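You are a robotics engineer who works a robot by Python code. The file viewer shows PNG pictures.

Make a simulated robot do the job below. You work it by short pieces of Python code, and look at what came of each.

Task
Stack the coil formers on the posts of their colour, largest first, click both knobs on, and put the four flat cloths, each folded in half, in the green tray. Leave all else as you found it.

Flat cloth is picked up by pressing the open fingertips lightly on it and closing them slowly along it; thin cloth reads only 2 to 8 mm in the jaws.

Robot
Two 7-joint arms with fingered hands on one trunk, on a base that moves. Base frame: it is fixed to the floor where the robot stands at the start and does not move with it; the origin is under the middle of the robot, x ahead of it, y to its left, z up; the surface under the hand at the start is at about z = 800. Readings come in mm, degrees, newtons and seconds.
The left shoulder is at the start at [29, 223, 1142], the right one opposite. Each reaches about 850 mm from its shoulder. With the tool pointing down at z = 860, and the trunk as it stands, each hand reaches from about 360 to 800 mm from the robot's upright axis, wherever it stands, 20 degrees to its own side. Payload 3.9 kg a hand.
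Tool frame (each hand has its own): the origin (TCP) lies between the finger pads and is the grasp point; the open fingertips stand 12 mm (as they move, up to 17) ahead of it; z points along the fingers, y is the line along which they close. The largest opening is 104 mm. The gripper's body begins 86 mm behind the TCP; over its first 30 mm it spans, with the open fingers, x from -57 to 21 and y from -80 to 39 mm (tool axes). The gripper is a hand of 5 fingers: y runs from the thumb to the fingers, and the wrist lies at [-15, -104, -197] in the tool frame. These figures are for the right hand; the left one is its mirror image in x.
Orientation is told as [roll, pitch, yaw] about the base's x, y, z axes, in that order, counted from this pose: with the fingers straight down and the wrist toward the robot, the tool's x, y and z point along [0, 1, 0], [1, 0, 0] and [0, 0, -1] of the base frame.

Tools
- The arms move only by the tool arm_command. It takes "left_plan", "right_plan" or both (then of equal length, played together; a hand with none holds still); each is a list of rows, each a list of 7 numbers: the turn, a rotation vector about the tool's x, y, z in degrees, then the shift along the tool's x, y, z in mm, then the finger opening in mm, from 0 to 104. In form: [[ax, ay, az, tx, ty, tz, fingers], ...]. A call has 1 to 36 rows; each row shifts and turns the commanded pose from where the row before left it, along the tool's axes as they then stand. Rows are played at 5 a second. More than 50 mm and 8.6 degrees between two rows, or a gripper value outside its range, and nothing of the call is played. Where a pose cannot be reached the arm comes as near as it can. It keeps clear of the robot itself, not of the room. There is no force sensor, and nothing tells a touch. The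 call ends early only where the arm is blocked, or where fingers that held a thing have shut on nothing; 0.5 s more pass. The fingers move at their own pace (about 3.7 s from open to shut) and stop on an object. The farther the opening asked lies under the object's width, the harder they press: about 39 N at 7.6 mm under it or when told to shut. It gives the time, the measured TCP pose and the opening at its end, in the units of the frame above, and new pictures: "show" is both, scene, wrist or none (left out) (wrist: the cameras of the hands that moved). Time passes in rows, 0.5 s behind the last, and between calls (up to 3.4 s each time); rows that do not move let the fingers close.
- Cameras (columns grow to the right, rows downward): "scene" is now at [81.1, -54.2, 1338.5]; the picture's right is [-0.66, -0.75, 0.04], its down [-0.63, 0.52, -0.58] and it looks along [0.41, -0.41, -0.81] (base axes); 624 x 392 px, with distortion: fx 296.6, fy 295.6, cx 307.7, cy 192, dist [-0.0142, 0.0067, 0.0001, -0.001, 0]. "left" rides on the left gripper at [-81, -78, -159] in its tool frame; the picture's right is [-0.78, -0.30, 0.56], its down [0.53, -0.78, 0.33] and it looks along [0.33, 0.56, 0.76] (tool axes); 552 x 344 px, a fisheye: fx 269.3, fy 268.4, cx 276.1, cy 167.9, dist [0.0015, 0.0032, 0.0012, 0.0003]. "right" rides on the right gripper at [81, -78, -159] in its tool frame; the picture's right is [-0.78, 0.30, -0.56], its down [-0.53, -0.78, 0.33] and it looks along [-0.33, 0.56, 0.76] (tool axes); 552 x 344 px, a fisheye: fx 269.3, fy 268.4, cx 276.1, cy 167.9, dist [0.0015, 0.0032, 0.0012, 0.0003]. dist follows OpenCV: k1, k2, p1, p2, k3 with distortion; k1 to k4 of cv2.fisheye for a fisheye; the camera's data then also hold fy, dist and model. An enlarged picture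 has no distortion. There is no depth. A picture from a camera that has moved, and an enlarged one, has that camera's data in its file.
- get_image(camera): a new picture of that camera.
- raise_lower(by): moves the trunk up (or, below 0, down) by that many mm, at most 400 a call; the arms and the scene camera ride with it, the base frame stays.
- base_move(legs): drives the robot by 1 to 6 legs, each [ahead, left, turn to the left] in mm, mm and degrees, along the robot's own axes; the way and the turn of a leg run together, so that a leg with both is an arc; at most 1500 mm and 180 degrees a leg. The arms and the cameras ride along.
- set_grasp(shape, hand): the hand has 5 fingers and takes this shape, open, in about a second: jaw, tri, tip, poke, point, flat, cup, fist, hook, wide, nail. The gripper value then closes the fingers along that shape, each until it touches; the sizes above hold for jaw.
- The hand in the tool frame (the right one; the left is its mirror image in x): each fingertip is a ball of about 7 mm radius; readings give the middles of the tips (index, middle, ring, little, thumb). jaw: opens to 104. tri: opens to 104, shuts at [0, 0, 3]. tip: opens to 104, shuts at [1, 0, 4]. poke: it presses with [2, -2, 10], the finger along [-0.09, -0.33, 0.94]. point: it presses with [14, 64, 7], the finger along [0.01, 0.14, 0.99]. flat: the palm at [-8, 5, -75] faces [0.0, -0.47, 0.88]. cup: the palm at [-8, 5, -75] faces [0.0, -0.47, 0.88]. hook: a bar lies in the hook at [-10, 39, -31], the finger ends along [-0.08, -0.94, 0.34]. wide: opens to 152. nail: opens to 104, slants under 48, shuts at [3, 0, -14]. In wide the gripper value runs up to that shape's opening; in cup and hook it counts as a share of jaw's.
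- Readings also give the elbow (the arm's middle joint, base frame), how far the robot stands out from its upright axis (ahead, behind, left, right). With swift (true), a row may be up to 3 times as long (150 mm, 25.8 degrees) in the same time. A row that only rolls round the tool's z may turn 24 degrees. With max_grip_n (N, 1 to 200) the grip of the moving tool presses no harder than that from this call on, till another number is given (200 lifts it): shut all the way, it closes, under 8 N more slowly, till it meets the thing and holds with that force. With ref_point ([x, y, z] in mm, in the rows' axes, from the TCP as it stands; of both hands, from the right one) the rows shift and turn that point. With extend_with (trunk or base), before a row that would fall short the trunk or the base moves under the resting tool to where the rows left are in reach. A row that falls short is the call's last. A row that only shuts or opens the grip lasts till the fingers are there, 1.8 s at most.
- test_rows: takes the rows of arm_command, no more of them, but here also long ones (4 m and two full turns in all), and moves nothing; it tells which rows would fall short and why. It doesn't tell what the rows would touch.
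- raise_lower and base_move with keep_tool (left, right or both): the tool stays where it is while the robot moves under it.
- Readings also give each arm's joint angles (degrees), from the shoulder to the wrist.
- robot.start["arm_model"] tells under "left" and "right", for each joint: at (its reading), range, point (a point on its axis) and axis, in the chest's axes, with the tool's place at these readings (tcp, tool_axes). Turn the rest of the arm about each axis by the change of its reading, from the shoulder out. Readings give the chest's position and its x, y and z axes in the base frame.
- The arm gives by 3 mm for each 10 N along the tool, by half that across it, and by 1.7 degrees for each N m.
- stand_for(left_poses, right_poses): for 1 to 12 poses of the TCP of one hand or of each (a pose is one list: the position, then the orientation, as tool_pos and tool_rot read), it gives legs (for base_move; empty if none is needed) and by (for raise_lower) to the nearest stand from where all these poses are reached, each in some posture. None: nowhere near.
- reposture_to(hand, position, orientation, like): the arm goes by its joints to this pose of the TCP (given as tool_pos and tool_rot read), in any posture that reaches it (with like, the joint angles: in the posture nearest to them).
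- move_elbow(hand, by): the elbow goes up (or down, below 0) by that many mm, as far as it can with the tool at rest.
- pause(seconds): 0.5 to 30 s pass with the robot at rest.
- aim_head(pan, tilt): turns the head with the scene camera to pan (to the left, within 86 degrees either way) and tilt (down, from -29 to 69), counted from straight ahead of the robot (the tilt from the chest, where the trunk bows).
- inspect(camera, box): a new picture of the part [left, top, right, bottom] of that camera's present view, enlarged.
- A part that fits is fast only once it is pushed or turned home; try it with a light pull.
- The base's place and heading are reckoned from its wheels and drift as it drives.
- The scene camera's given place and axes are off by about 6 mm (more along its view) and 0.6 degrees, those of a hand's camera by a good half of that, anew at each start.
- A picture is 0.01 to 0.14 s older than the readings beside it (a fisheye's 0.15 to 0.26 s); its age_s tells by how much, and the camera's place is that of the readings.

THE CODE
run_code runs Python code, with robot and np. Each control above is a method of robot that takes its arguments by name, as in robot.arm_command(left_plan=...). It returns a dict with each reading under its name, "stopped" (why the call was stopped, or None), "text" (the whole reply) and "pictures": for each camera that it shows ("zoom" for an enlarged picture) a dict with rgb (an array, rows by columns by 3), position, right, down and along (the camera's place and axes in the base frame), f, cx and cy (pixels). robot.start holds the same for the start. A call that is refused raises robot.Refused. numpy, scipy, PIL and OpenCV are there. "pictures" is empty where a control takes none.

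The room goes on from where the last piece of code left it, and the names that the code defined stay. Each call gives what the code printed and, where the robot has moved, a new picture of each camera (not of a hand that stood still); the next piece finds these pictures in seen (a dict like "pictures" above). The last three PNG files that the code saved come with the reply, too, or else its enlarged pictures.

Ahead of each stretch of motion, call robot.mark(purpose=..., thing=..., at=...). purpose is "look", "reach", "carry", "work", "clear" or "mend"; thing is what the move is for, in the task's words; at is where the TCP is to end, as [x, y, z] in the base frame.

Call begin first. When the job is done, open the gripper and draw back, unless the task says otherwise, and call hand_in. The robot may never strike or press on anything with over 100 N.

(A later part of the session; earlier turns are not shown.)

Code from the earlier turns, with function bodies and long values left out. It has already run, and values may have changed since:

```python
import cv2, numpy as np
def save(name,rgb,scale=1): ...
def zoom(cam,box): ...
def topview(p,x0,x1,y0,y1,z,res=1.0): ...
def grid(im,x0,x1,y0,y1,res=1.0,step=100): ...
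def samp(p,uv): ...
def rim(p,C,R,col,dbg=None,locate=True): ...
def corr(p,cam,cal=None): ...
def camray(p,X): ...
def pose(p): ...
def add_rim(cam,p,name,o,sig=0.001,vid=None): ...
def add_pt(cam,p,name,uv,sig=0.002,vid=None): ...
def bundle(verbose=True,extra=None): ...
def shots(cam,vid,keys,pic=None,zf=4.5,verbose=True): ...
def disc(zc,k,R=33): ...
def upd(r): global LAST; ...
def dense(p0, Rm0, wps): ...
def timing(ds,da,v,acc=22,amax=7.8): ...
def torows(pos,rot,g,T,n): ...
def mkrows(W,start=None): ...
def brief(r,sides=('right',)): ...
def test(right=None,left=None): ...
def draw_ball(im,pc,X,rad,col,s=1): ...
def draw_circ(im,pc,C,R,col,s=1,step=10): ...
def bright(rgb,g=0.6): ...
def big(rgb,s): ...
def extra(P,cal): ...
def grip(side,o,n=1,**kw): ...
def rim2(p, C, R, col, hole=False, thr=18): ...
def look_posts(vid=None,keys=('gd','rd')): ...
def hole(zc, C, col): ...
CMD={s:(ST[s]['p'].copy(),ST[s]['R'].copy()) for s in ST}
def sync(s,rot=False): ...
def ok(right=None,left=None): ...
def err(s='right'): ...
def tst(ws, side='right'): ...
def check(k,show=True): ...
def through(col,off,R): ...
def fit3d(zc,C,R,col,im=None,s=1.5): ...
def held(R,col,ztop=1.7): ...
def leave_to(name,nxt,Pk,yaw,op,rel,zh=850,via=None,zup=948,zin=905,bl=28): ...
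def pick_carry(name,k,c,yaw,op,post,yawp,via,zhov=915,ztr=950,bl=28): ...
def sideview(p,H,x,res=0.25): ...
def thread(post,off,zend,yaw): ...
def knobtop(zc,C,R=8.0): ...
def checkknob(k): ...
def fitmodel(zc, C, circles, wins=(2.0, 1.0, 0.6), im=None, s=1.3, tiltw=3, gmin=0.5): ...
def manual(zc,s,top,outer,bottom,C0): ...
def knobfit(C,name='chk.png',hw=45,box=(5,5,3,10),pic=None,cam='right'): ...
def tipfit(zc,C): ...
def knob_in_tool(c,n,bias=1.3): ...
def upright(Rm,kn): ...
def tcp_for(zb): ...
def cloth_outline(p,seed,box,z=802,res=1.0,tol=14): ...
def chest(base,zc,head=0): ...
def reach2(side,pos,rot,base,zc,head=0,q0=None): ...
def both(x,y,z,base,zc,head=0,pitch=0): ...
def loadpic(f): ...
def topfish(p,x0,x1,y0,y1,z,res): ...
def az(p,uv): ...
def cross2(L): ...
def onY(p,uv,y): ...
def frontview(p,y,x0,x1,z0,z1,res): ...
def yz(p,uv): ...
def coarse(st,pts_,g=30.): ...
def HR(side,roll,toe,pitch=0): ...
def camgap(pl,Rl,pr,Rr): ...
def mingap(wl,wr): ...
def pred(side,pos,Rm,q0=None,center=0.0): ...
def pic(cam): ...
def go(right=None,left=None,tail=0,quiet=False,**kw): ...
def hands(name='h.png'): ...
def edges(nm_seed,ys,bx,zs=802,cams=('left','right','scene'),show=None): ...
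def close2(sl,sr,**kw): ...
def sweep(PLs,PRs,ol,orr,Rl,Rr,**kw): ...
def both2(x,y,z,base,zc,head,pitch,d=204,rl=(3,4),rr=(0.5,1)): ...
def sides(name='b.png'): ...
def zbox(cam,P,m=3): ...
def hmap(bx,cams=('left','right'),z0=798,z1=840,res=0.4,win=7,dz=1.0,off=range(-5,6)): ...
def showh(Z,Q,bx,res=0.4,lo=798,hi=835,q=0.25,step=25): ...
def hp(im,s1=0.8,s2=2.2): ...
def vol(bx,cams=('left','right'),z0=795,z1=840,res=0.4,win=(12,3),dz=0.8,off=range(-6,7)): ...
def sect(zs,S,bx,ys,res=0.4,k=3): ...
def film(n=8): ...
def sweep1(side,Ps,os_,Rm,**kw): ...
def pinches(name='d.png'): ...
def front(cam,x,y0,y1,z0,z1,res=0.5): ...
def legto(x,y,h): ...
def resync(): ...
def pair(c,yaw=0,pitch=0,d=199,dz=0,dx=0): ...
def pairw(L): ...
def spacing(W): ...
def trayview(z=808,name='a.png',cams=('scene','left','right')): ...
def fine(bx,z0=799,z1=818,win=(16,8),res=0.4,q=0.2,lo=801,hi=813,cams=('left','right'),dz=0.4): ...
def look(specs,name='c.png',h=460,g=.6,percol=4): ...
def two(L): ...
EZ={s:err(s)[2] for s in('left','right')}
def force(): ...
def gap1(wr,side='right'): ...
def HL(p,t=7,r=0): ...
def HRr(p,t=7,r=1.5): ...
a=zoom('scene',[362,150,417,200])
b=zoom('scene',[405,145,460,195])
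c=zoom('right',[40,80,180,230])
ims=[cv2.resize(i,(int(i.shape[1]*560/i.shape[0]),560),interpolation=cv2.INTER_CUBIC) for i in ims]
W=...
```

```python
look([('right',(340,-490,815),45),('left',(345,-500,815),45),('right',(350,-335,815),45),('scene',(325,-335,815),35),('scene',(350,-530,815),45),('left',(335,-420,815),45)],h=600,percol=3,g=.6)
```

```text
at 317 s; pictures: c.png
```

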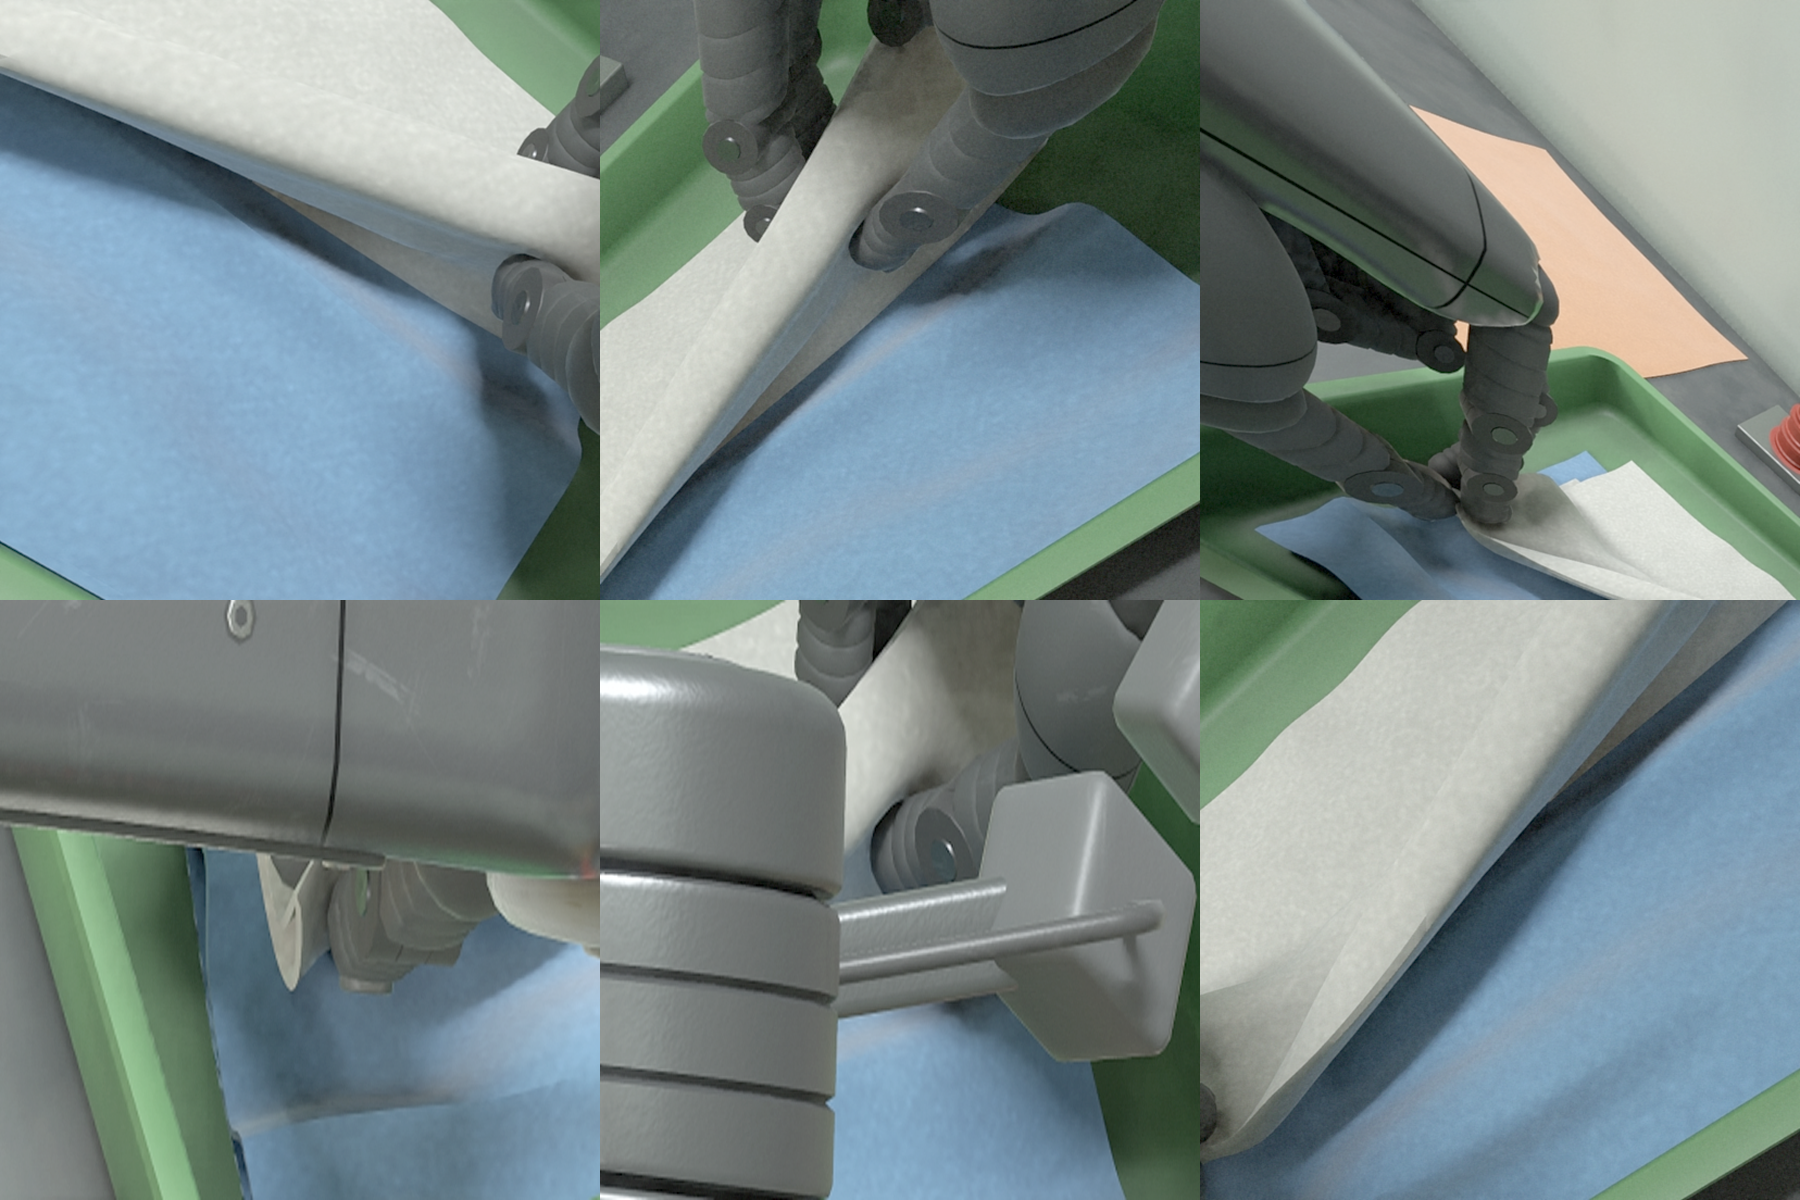

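```python
bx=(300,425,-560,-320)
zs,S,o=vol(bx,z0=797,z1=885,win=(10,3));print(o)
ims=sect(zs,S,bx,[-350,-400,-440,-470,-490,-505],k=2.4)
save('d.png',np.vstack([np.hstack(ims[i:i+3]) for i in(0,3)]))
look([('right',(340,-495,815),18),('left',(345,-520,815),25),('left',(350,-560,815),25)],h=620,percol=3,g=.5)
```

```text
5
at 317 s; pictures: d.png, c.png
```

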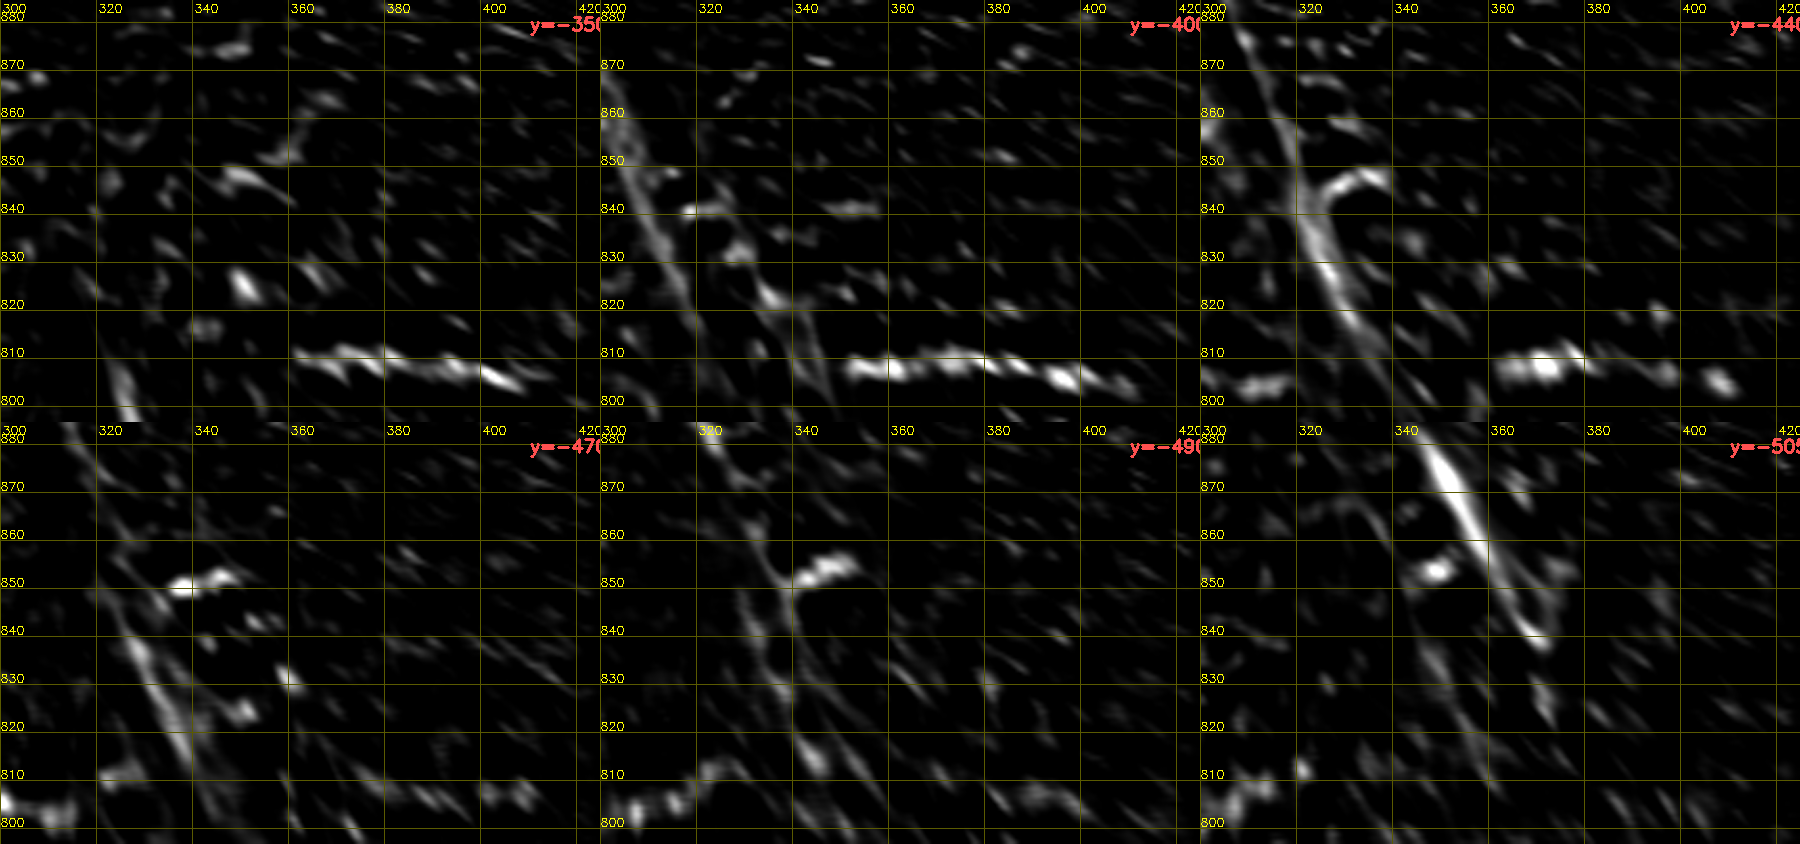

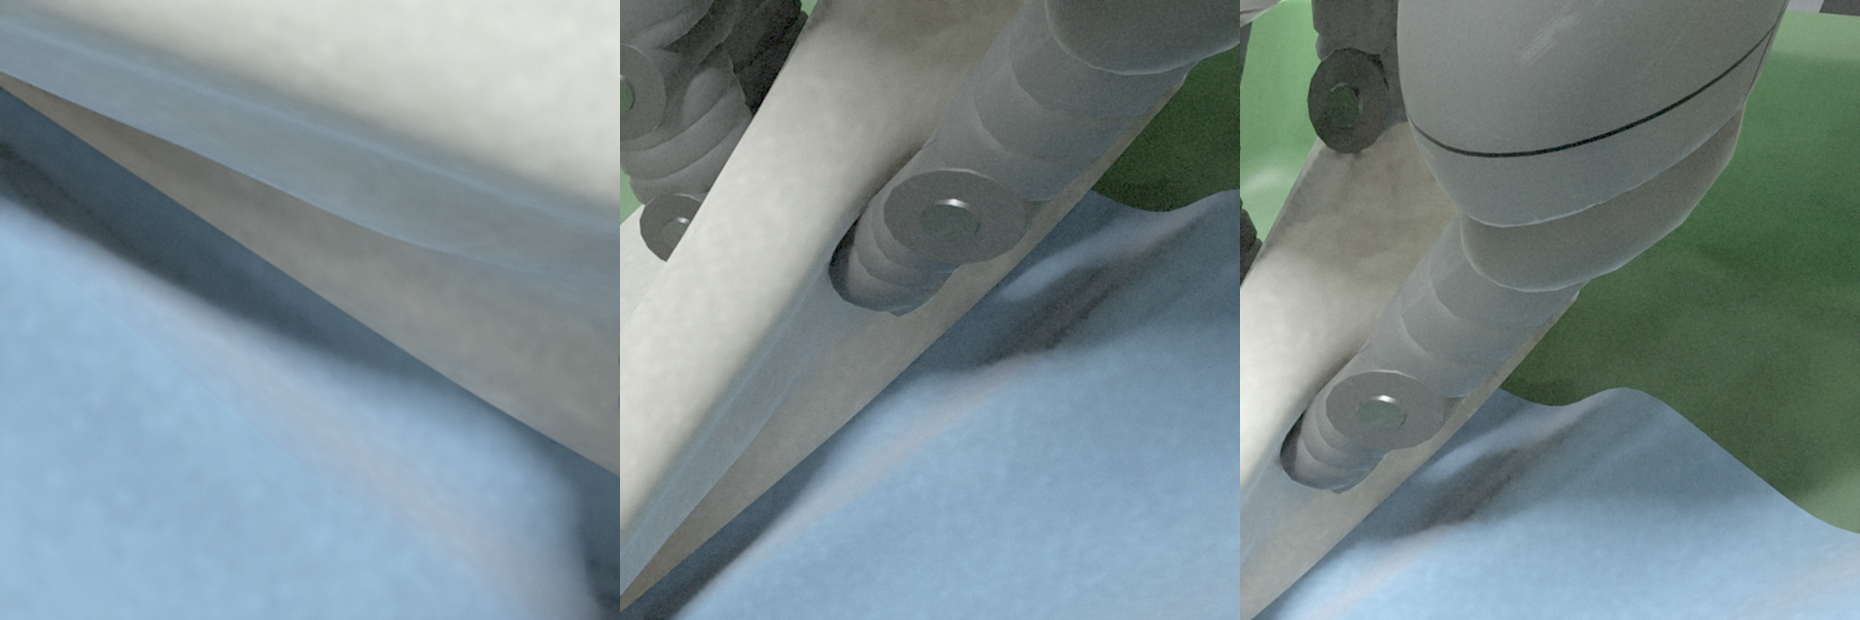

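```python
W=two([(((311,-335,837),HL(3)),((336,-517,837),HRr(1,7,3.5)),0,6,0),
       (((311,-334,839),HL(4)),((333,-518,839),HRr(2,7,3.5)),22,0.8,1),
       (((291,-333,866),HL(4)),((300,-521,860),HRr(3,7,3.5)),30,9,1),
       (((288,-332,905),HL(0)),((285,-531,905),HRr(0,7,0)),36,15,0)])
print(spacing(W))
robot.mark(purpose='clear',thing='white cloth',at=[285,-531,905])
if ok(**W): go(**W)
trayview(812)
look([('scene',(330,-330,810),60),('right',(350,-330,810),70),('left',(350,-565,810),70)],h=620,percol=3)
```

```text
[(184, 48), (184, 49), (184, 49), (184, 49), (184, 49), (185, 49), (185, 49), (185, 50), (186, 50), (187, 50), (187, 50), (188, 51), (190, 51), (193, 51), (196, 51), (199, 52)]
right err [-1.2 -2.2 -0.4] left err [-1.3 -0.7 -1.1] rows 16 t 321.5 stopped: None
  right [283.8, -533.2, 904.6] [0.2, -0.2, 7.1] open 33.4 q [47.5, 44.4, -51.2, 78.7, 70.0, -53.7, -15.6] elbow [-119.0, -513.0, 1114.0] 
   tips [[9.0, 24.4, 3.7], [-9.4, 25.5, 3.7], [-24.9, -6.5, -56.0], [-35.7, -8.3, -61.7], [-0.1, -25.7, 3.0]]
  left [286.7, -332.7, 903.9] [0.2, -0.1, -7.1] open 35.1 q [65.1, -2.7, -90.9, 79.6, 29.6, -96.2, 105.1] elbow [284.0, -18.0, 1132.0] 
   tips [[-8.3, 25.0, 3.6], [9.0, 25.0, 3.9], [25.3, -7.3, -54.6], [35.9, -8.6, -62.4], [0.9, -26.1, 3.5]]
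  !! ["left joints allow a turn about the tool's z of: [90.0, -50.0]", "right joints allow a turn about the tool's z of: [160.0, -70.0]"]
at 322 s; pictures: scene, right, left, a.png, c.png
```

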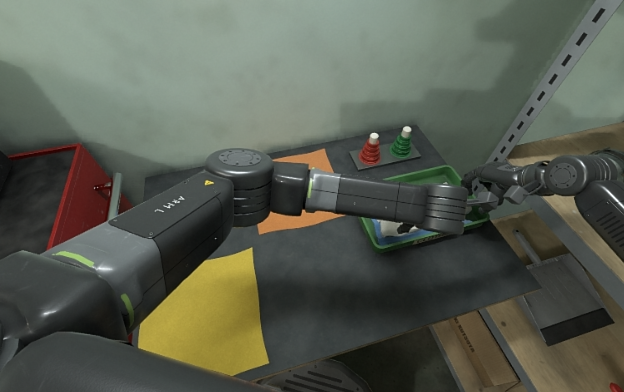

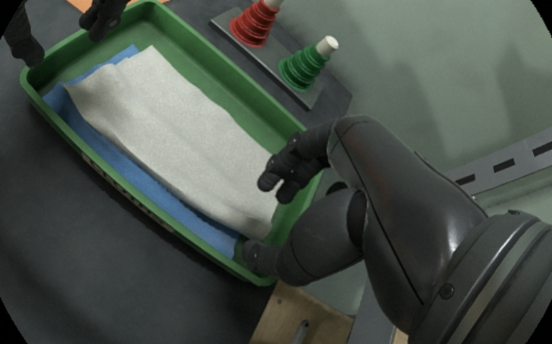

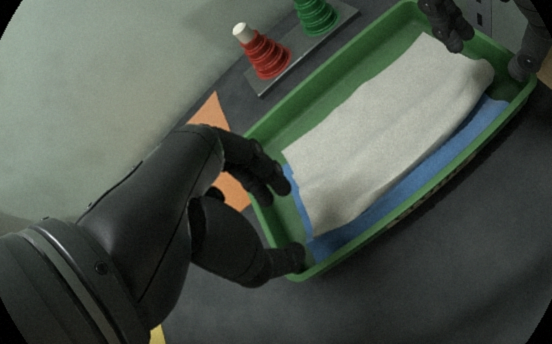

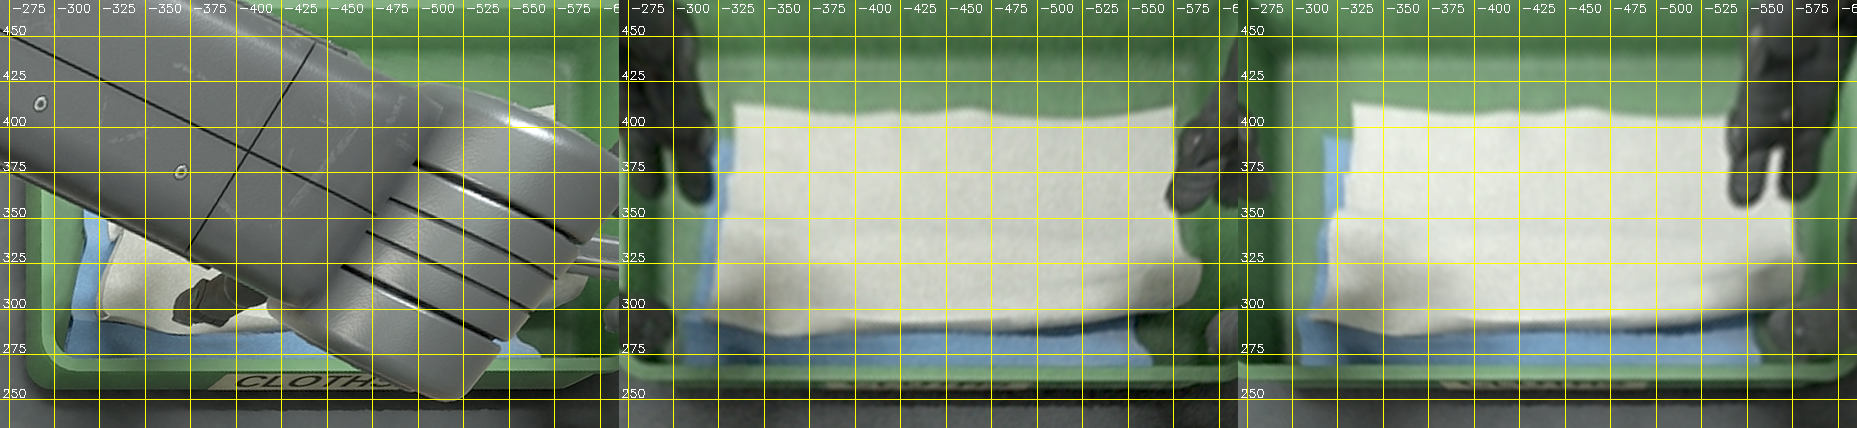

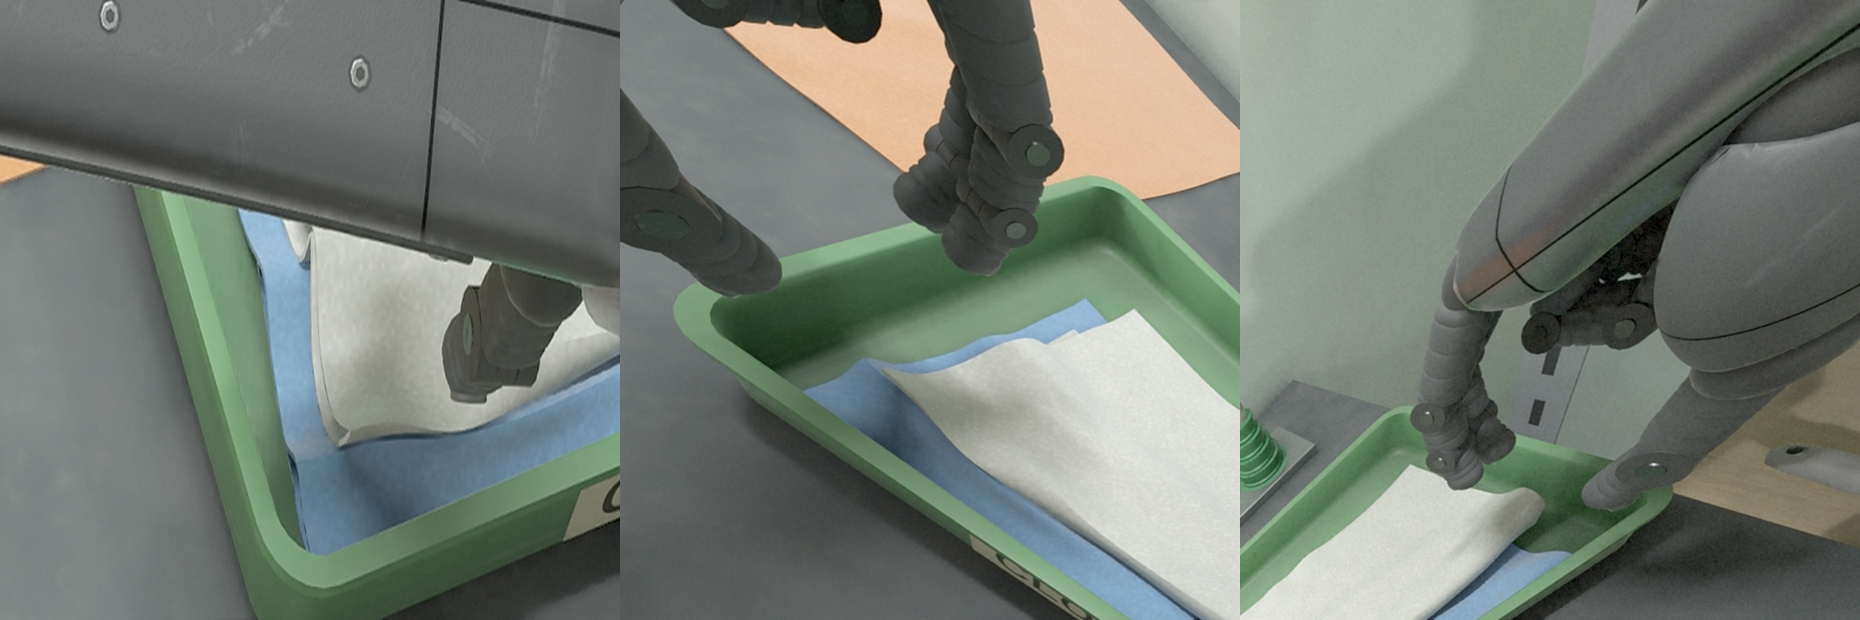

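```python
bx=(330,430,-385,-305)
ims=[grid(bright(topview(zbox(c,[[x,y,808] for x in bx[:2] for y in bx[2:]]),*bx,808,0.16),1.0),*bx,0.16,25) for c in('left','right')]
bx=(330,430,-600,-520)
ims+=[grid(bright(topview(zbox(c,[[x,y,808] for x in bx[:2] for y in bx[2:]]),*bx,808,0.16),1.0),*bx,0.16,25) for c in('left',)]
save('c.png',np.hstack(ims))
bx=(275,425,-585,-325)
zs,S,o=vol(bx,z0=797,z1=850,win=(12,3));print(o)
ims=sect(zs,S,bx,[-345,-380,-430,-480,-520,-545],k=3)
save('d.png',np.vstack([np.hstack(ims[i:i+2]) for i in(0,2,4)]))
```

```text
2
at 322 s; pictures: c.png, d.png
```

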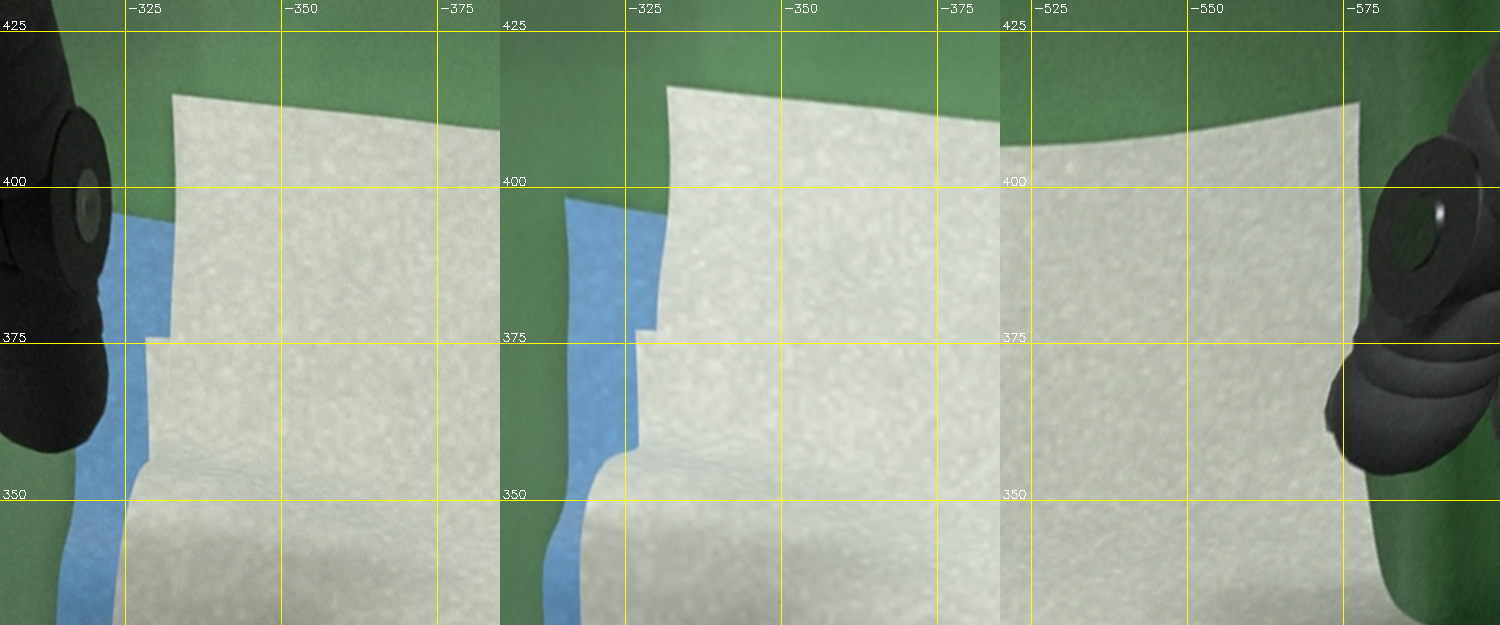

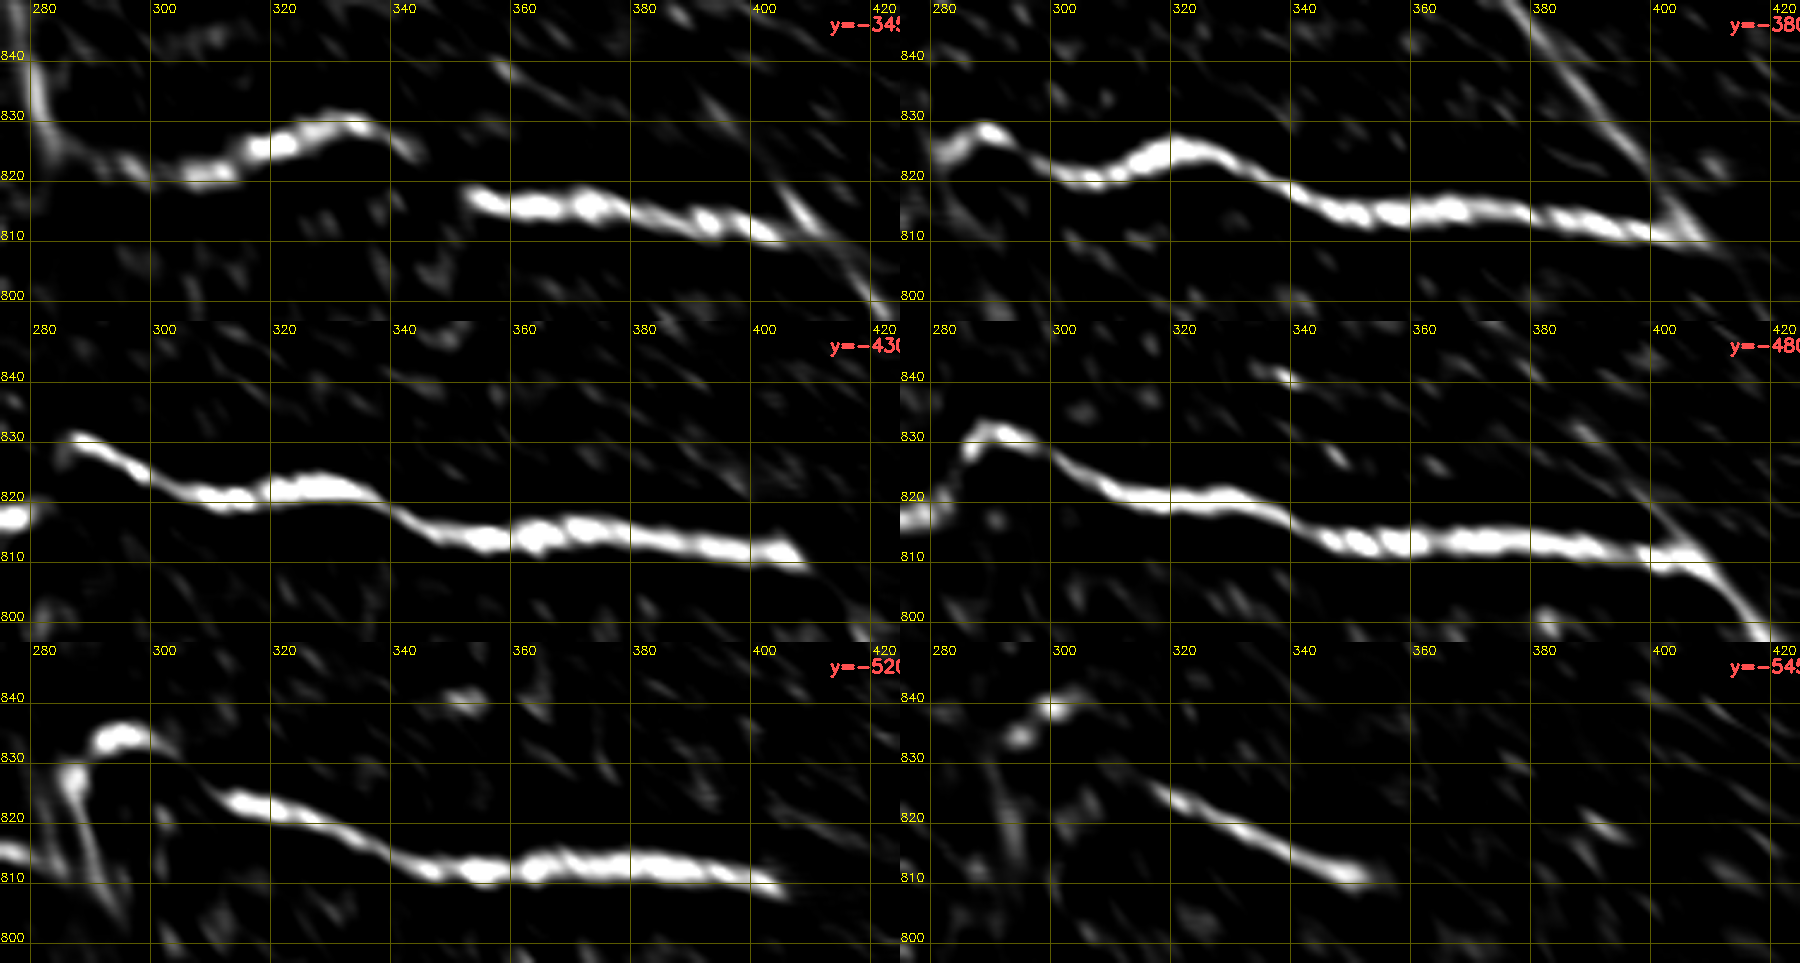

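```python
Rp=HL(-2,3)
wl=[((385,-346,880),Rp,0,22,1),((401,-347,835),Rp,0,12,1),((401,-347,823),Rp,0,6,0)]
print(gap1(wl,'left'))
robot.mark(purpose='mend',thing='white cloth',at=[375,-346,819])
if ok(left=wl): go(left=wl,max_grip_n=7)
EZ['left']=err('left')[2]
go(left=[((401.5,-347,816.3-EZ['left']),Rp,0,4,0)]);print(force())
look([('left',(395,-345,808),35),('right',(395,-340,815),50)],h=620,percol=2)
```

```text
51.0978958700251
left err [-1.2 -0.3 -0.5] rows 12 t 324.3 stopped: None
  left [399.8, -347.3, 822.5] [0.4, -2.1, -3.3] open 0.0 q [62.2, -8.4, -93.2, 45.4, 27.7, -72.6, 97.2] elbow [258.0, -40.0, 1119.0] 
   tips [[-8.3, 4.1, 4.0], [8.0, 3.4, 4.3], [24.8, -6.7, -61.3], [36.3, -6.9, -67.6], [-0.7, -5.2, 2.3]]
  !! ["left joints allow a turn about the tool's z of: [70.0, -10.0]"]
left err [-0.8 -1.   0.6] rows 2 t 325.1 stopped: None
  left [400.7, -348.0, 817.4] [0.3, -2.1, -3.4] open 0.0 q [61.7, -9.1, -93.2, 43.5, 27.4, -71.4, 96.9] elbow [254.0, -43.0, 1117.0] 
   tips [[-7.4, 4.3, 3.2], [9.2, 0.9, 4.1], [24.9, -5.8, -62.1], [36.3, -7.0, -67.2], [-0.7, -5.2, 2.3]]
  !! ["left joints allow a turn about the tool's z of: [70.0, -10.0]"]
{'left': np.float64(3.7), 'right': np.float64(-0.3)}
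at 325 s; pictures: scene, left, c.png
```

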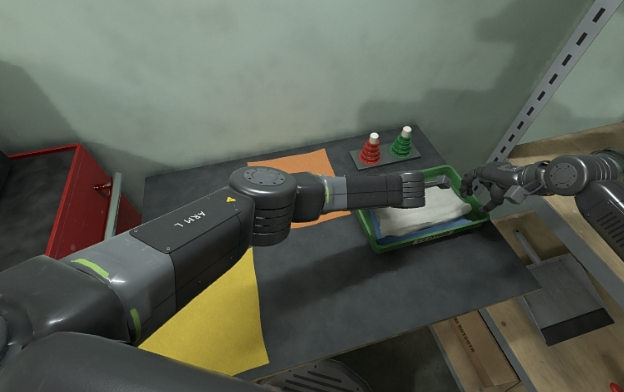

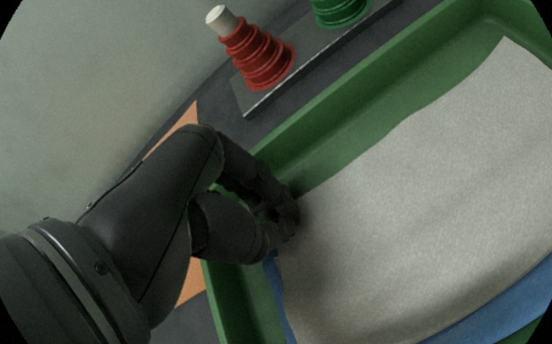

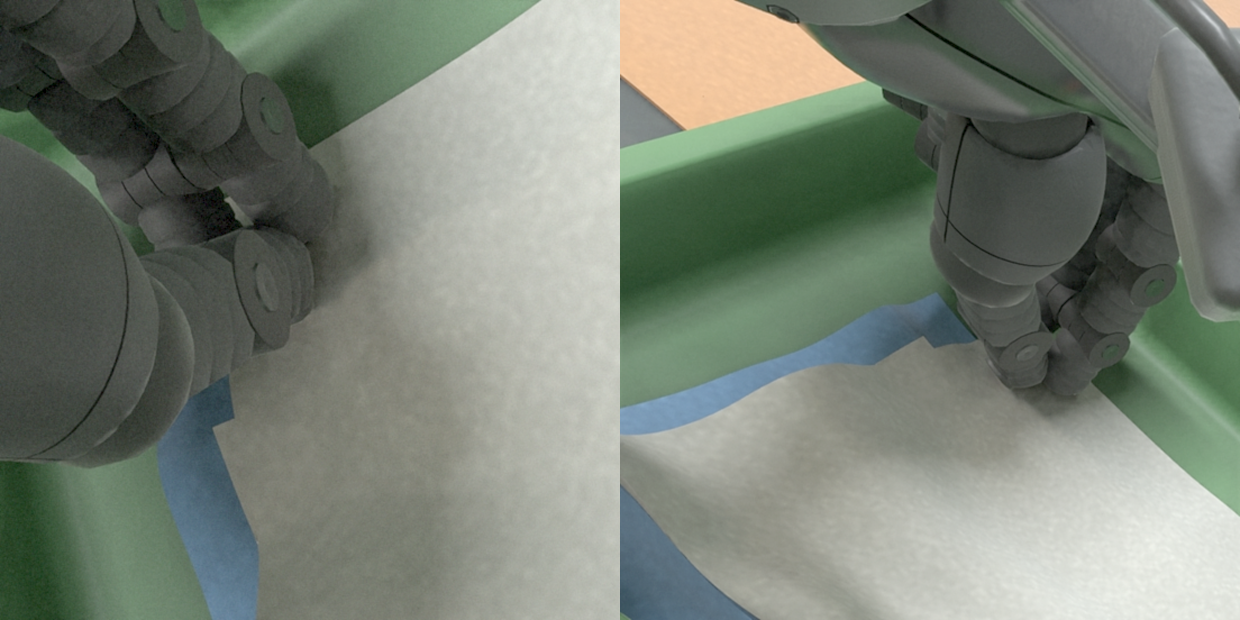

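```python
z0=CMD['left'][0][2]
sweep1('left',[(401.5-d,-346.5,z0+h) for d,h in((3,0.2),(8,0.6),(13,1.1),(17,1.5))],[0]*4,HL(2,3));print(force())
look([('left',(385,-340,808),35),('right',(385,-340,815),50)],h=620,percol=2)
trayview(808,cams=('left','right'))
```

```text
t 326.3 stopped: None
  left [382.9, -347.0, 817.7] [0.1, 1.9, -2.9] open 0.0 q [61.4, -8.1, -91.1, 46.5, 29.9, -73.5, 96.0] elbow [257.0, -38.0, 1115.0] 
   tips [[-8.6, 4.7, 2.9], [8.8, -0.3, 4.1], [25.7, -5.1, -66.3], [36.6, -5.9, -70.1], [-1.2, -3.3, 1.6]]
  !! ["left joints allow a turn about the tool's z of: [70.0, -20.0]"]
err [-1.6 -0.5 -0.6]
{'left': np.float64(-0.3), 'right': np.float64(-0.7)}
at 326 s; pictures: scene, left, c.png, a.png
```

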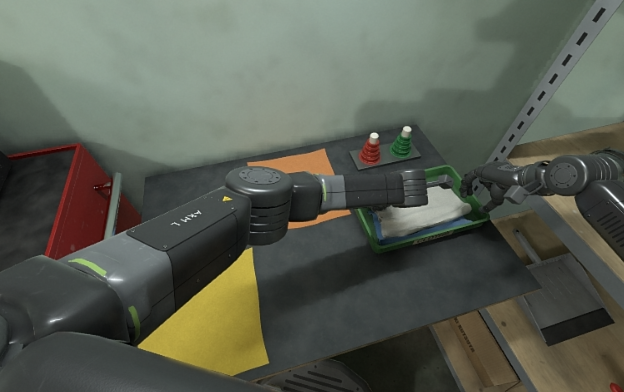

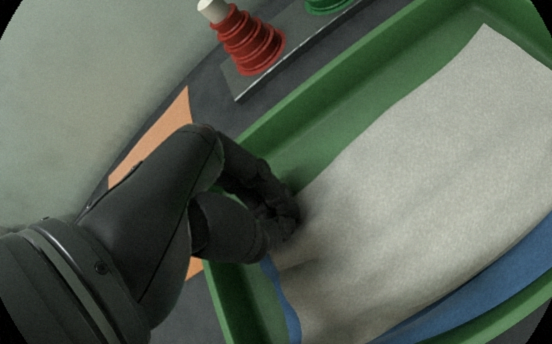

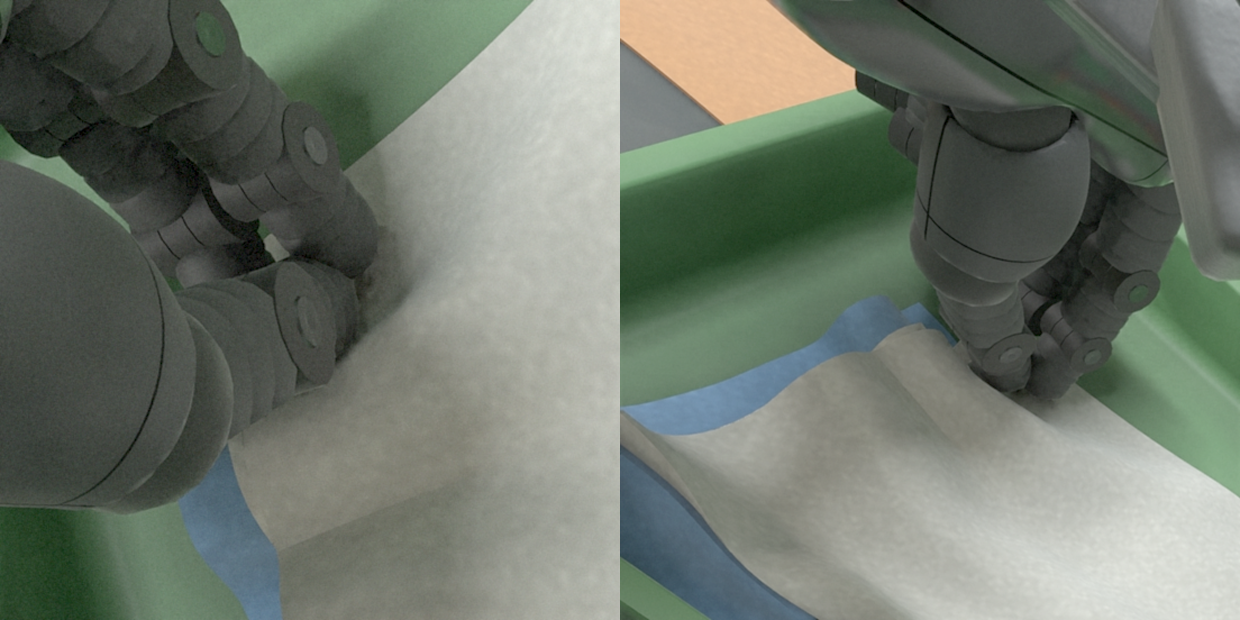

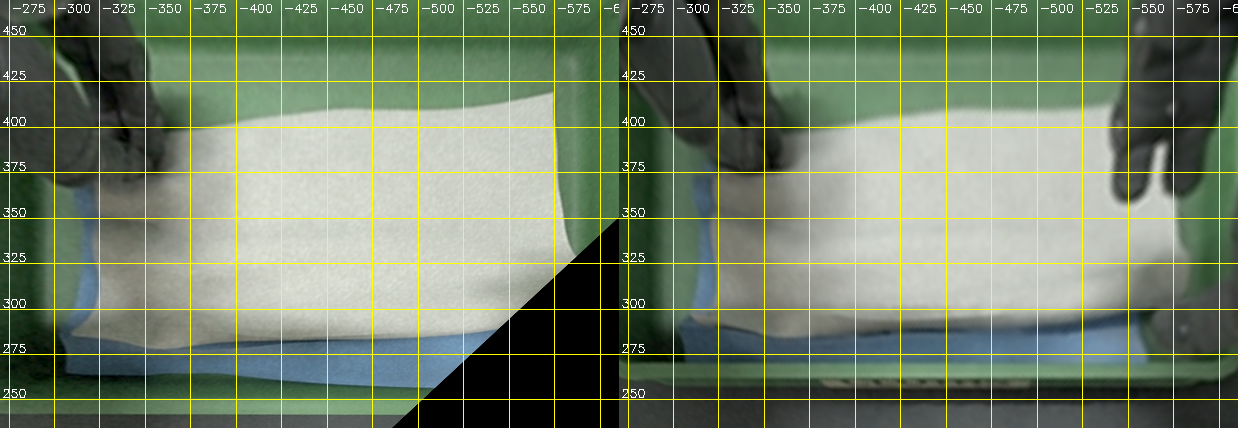

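```python
robot.mark(purpose='clear',thing='white cloth',at=[380,-330,900])
wl=[((386,-346,840),HL(1,4),0,10,1),((378,-330,900),HL(0,6),40,18,0)]
print(gap1(wl,'left'))
go(left=wl)
look([('left',(375,-335,808),40),('right',(375,-335,812),45)],h=620,percol=2)
poses=((519,-149,812,0),(500,-149,990,0),(300,-437,1000,0),(300,-437,940,0),(405,-437,835,0),(430,-437,885,0))
for zc in(1270,1200):
  for base,hd in(((-75,-35),-30),((-40,-35),-30),((-25,-35),-30),((-60,-30),-24),((-45,-30),-24),((-60,-20),-20),((-45,-40),-27)):
    s='%d %s %d: '%(zc,base,hd)
    for x,y,z,pt in poses:
        l,r_=both2(x,y,z,base,zc,hd,pt,d=203,rl=(0,6),rr=(0,6));s+='%.0f/%.0f  '%(l[0],r_[0])
    print(s)
```

```text
107.74815028125464
left err [-1.6 -0.3 -0.6] rows 7 t 328.5 stopped: None
  left [376.4, -330.3, 899.4] [0.4, 0.0, -5.8] open 39.5 q [67.8, 0.7, -89.5, 68.7, 31.9, -85.9, 96.9] elbow [300.0, -5.0, 1146.0] 
   tips [[-9.5, 26.4, 4.3], [9.0, 27.1, 3.9], [24.9, -6.7, -56.1], [36.5, -7.6, -61.8], [0.3, -28.3, 3.2]]
  !! ["left joints allow a turn about the tool's z of: [130.0, -40.0]"]
1270 (-75, -35) -30: 48/-34  26/22  8/58  11/64  18/8  20/5  
1270 (-40, -35) -30: 44/14  23/29  6/56  7/60  18/39  21/38  
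1270 (-25, -35) -30: 42/19  22/31  5/53  5/57  18/45  20/45  
1270 (-60, -30) -24: 47/19  26/34  11/55  12/59  10/41  12/40  
1270 (-45, -30) -24: 46/24  24/36  10/52  11/56  10/47  12/46  
1270 (-60, -20) -20: 48/28  26/41  7/53  6/57  0/45  3/45  
1270 (-45, -40) -27: 45/18  24/31  7/53  9/57  16/44  18/44  
1200 (-75, -35) -30: 38/13  22/24  14/50  7/56  22/43  24/38  
1200 (-40, -35) -30: 34/23  19/30  15/50  6/53  21/55  19/52  
1200 (-25, -35) -30: 33/26  18/33  15/49  6/50  19/58  17/55  
1200 (-60, -30) -24: 37/28  22/36  14/51  10/52  14/57  16/54  
1200 (-45, -30) -24: 35/31  21/38  13/48  9/49  14/62  16/59  
1200 (-60, -20) -20: 37/35  22/43  8/49  8/50  7/61  8/58  
1200 (-45, -40) -27: 35/26  20/33  15/49  7/50  19/59  21/57
at 328 s; pictures: scene, left, c.png
```

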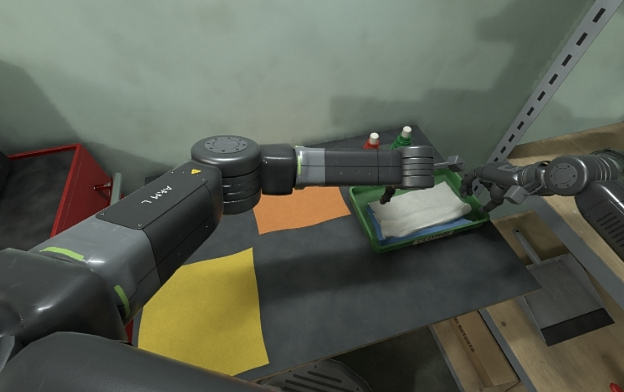

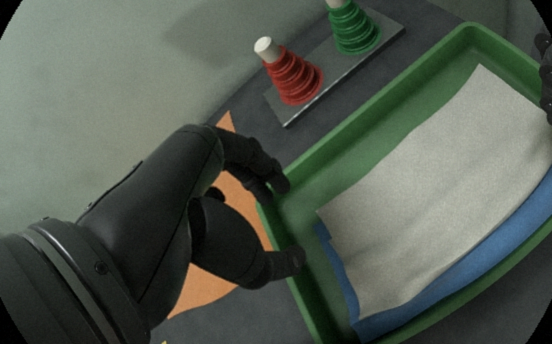

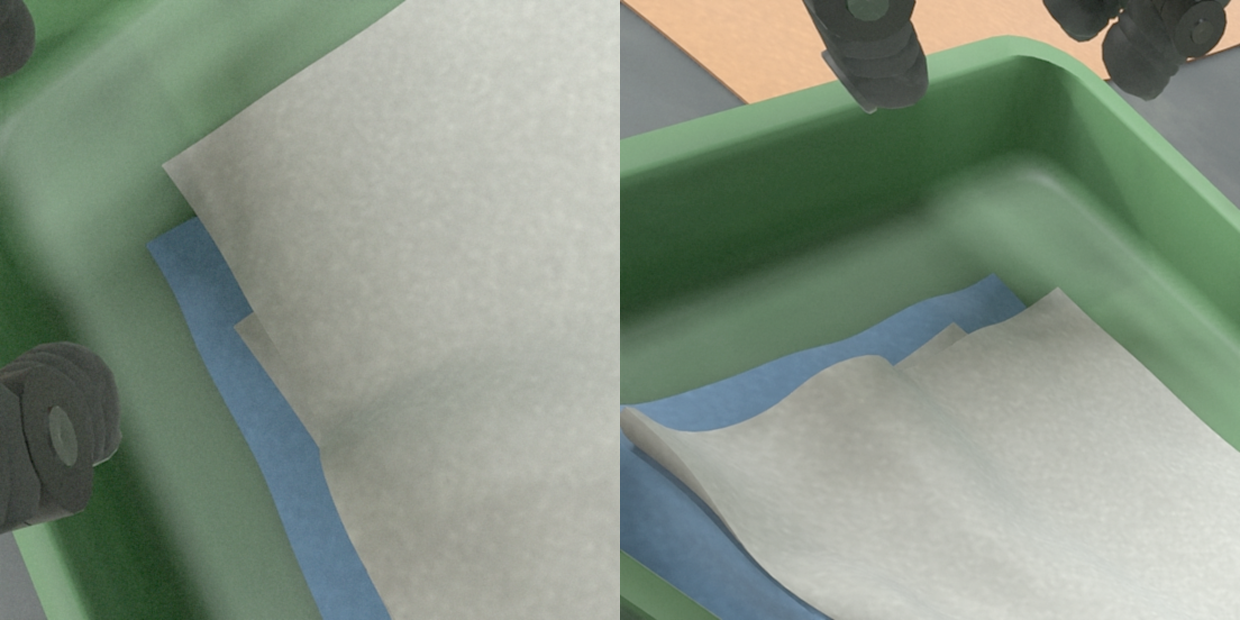

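```python
def corners(bxs,z=808,res=0.2,name='c.png'):
    save(name,np.hstack([grid(bright(topview(zbox(c,[[x,y,z] for x in bx[:2] for y in bx[2:]]),*bx,z,res),1.0),*bx,res,25) for c,bx in bxs]))
corners([('left',(310,430,-385,-305)),('right',(310,430,-385,-305)),('left',(310,430,-600,-520)),('scene',(310,430,-600,-520))])
```

```text
at 328 s; pictures: c.png
```

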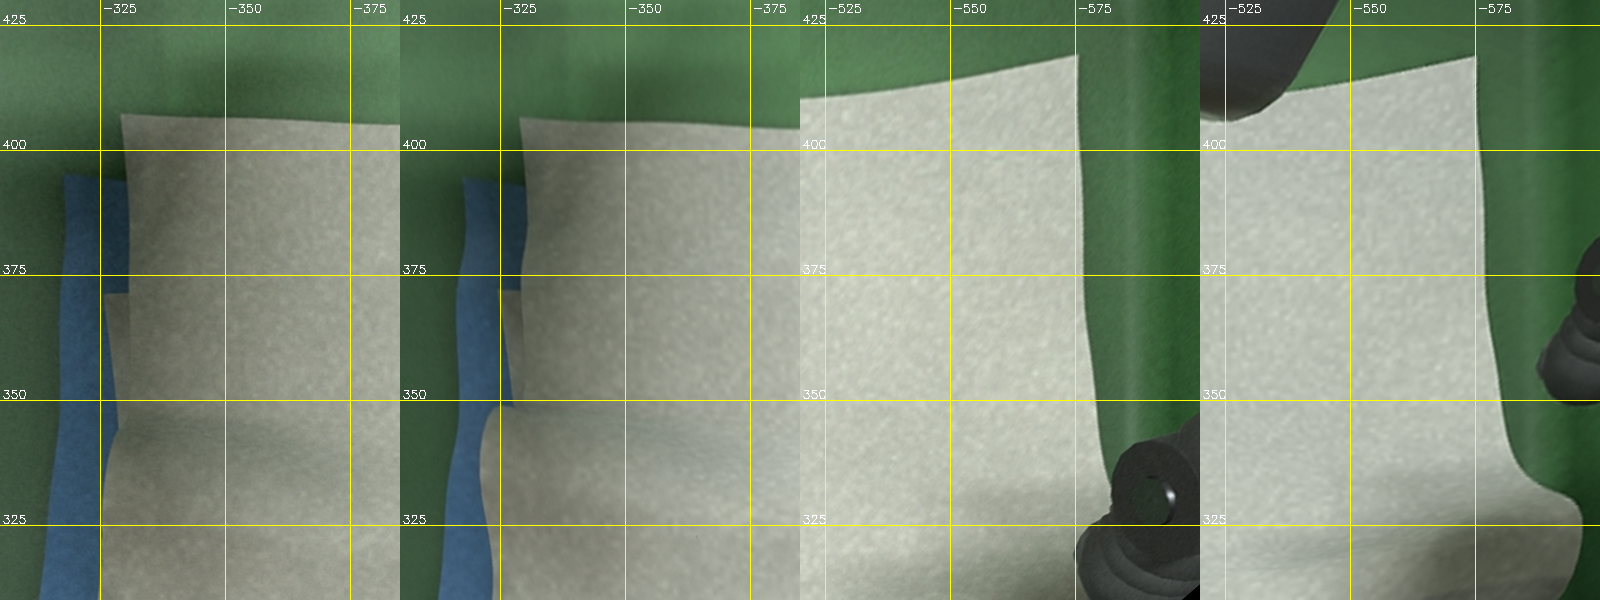

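```python
Rp=HL(1.2,2)
robot.mark(purpose='mend',thing='white cloth',at=[372,-346,818])
go(left=[((384,-345,850),Rp,26,16,1),((384.5,-346,826),Rp,26,8,0)],max_grip_n=10)
EZ['left']=err('left')[2]
go(left=[((384.5-err('left')[0],-346,816.6-EZ['left']),Rp,26,4,0)]);print(force())
look([('left',(380,-340,808),35),('right',(380,-340,815),50)],h=620,percol=2)
```

```text
left err [-0.9 -0.6 -0.8] rows 7 t 330.7 stopped: None
  left [383.6, -346.6, 825.2] [0.3, 1.0, -1.9] open 27.3 q [62.3, -8.1, -91.9, 47.6, 30.2, -75.2, 97.6] elbow [259.0, -39.0, 1119.0] 
   tips [[-8.8, 20.2, 4.1], [9.3, 20.0, 3.9], [24.3, -6.5, -54.6], [35.6, -8.3, -61.3], [-0.2, -21.6, 3.2]]
  !! ["left joints allow a turn about the tool's z of: [70.0, -20.0]"]
left err [-0.9 -0.3  0.9] rows 3 t 331.5 stopped: None
  left [384.5, -346.3, 818.3] [0.3, 0.9, -1.9] open 27.5 q [61.6, -8.7, -92.0, 45.8, 29.7, -74.0, 97.3] elbow [255.0, -41.0, 1116.0] 
   tips [[-8.8, 20.2, 4.1], [9.3, 20.0, 3.9], [24.3, -6.5, -54.6], [35.6, -8.3, -61.3], [-0.1, -20.9, 2.3]]
  !! ["left joints allow a turn about the tool's z of: [70.0, -10.0]"]
{'left': np.float64(5.7), 'right': np.float64(0.0)}
at 332 s; pictures: scene, left, c.png
```

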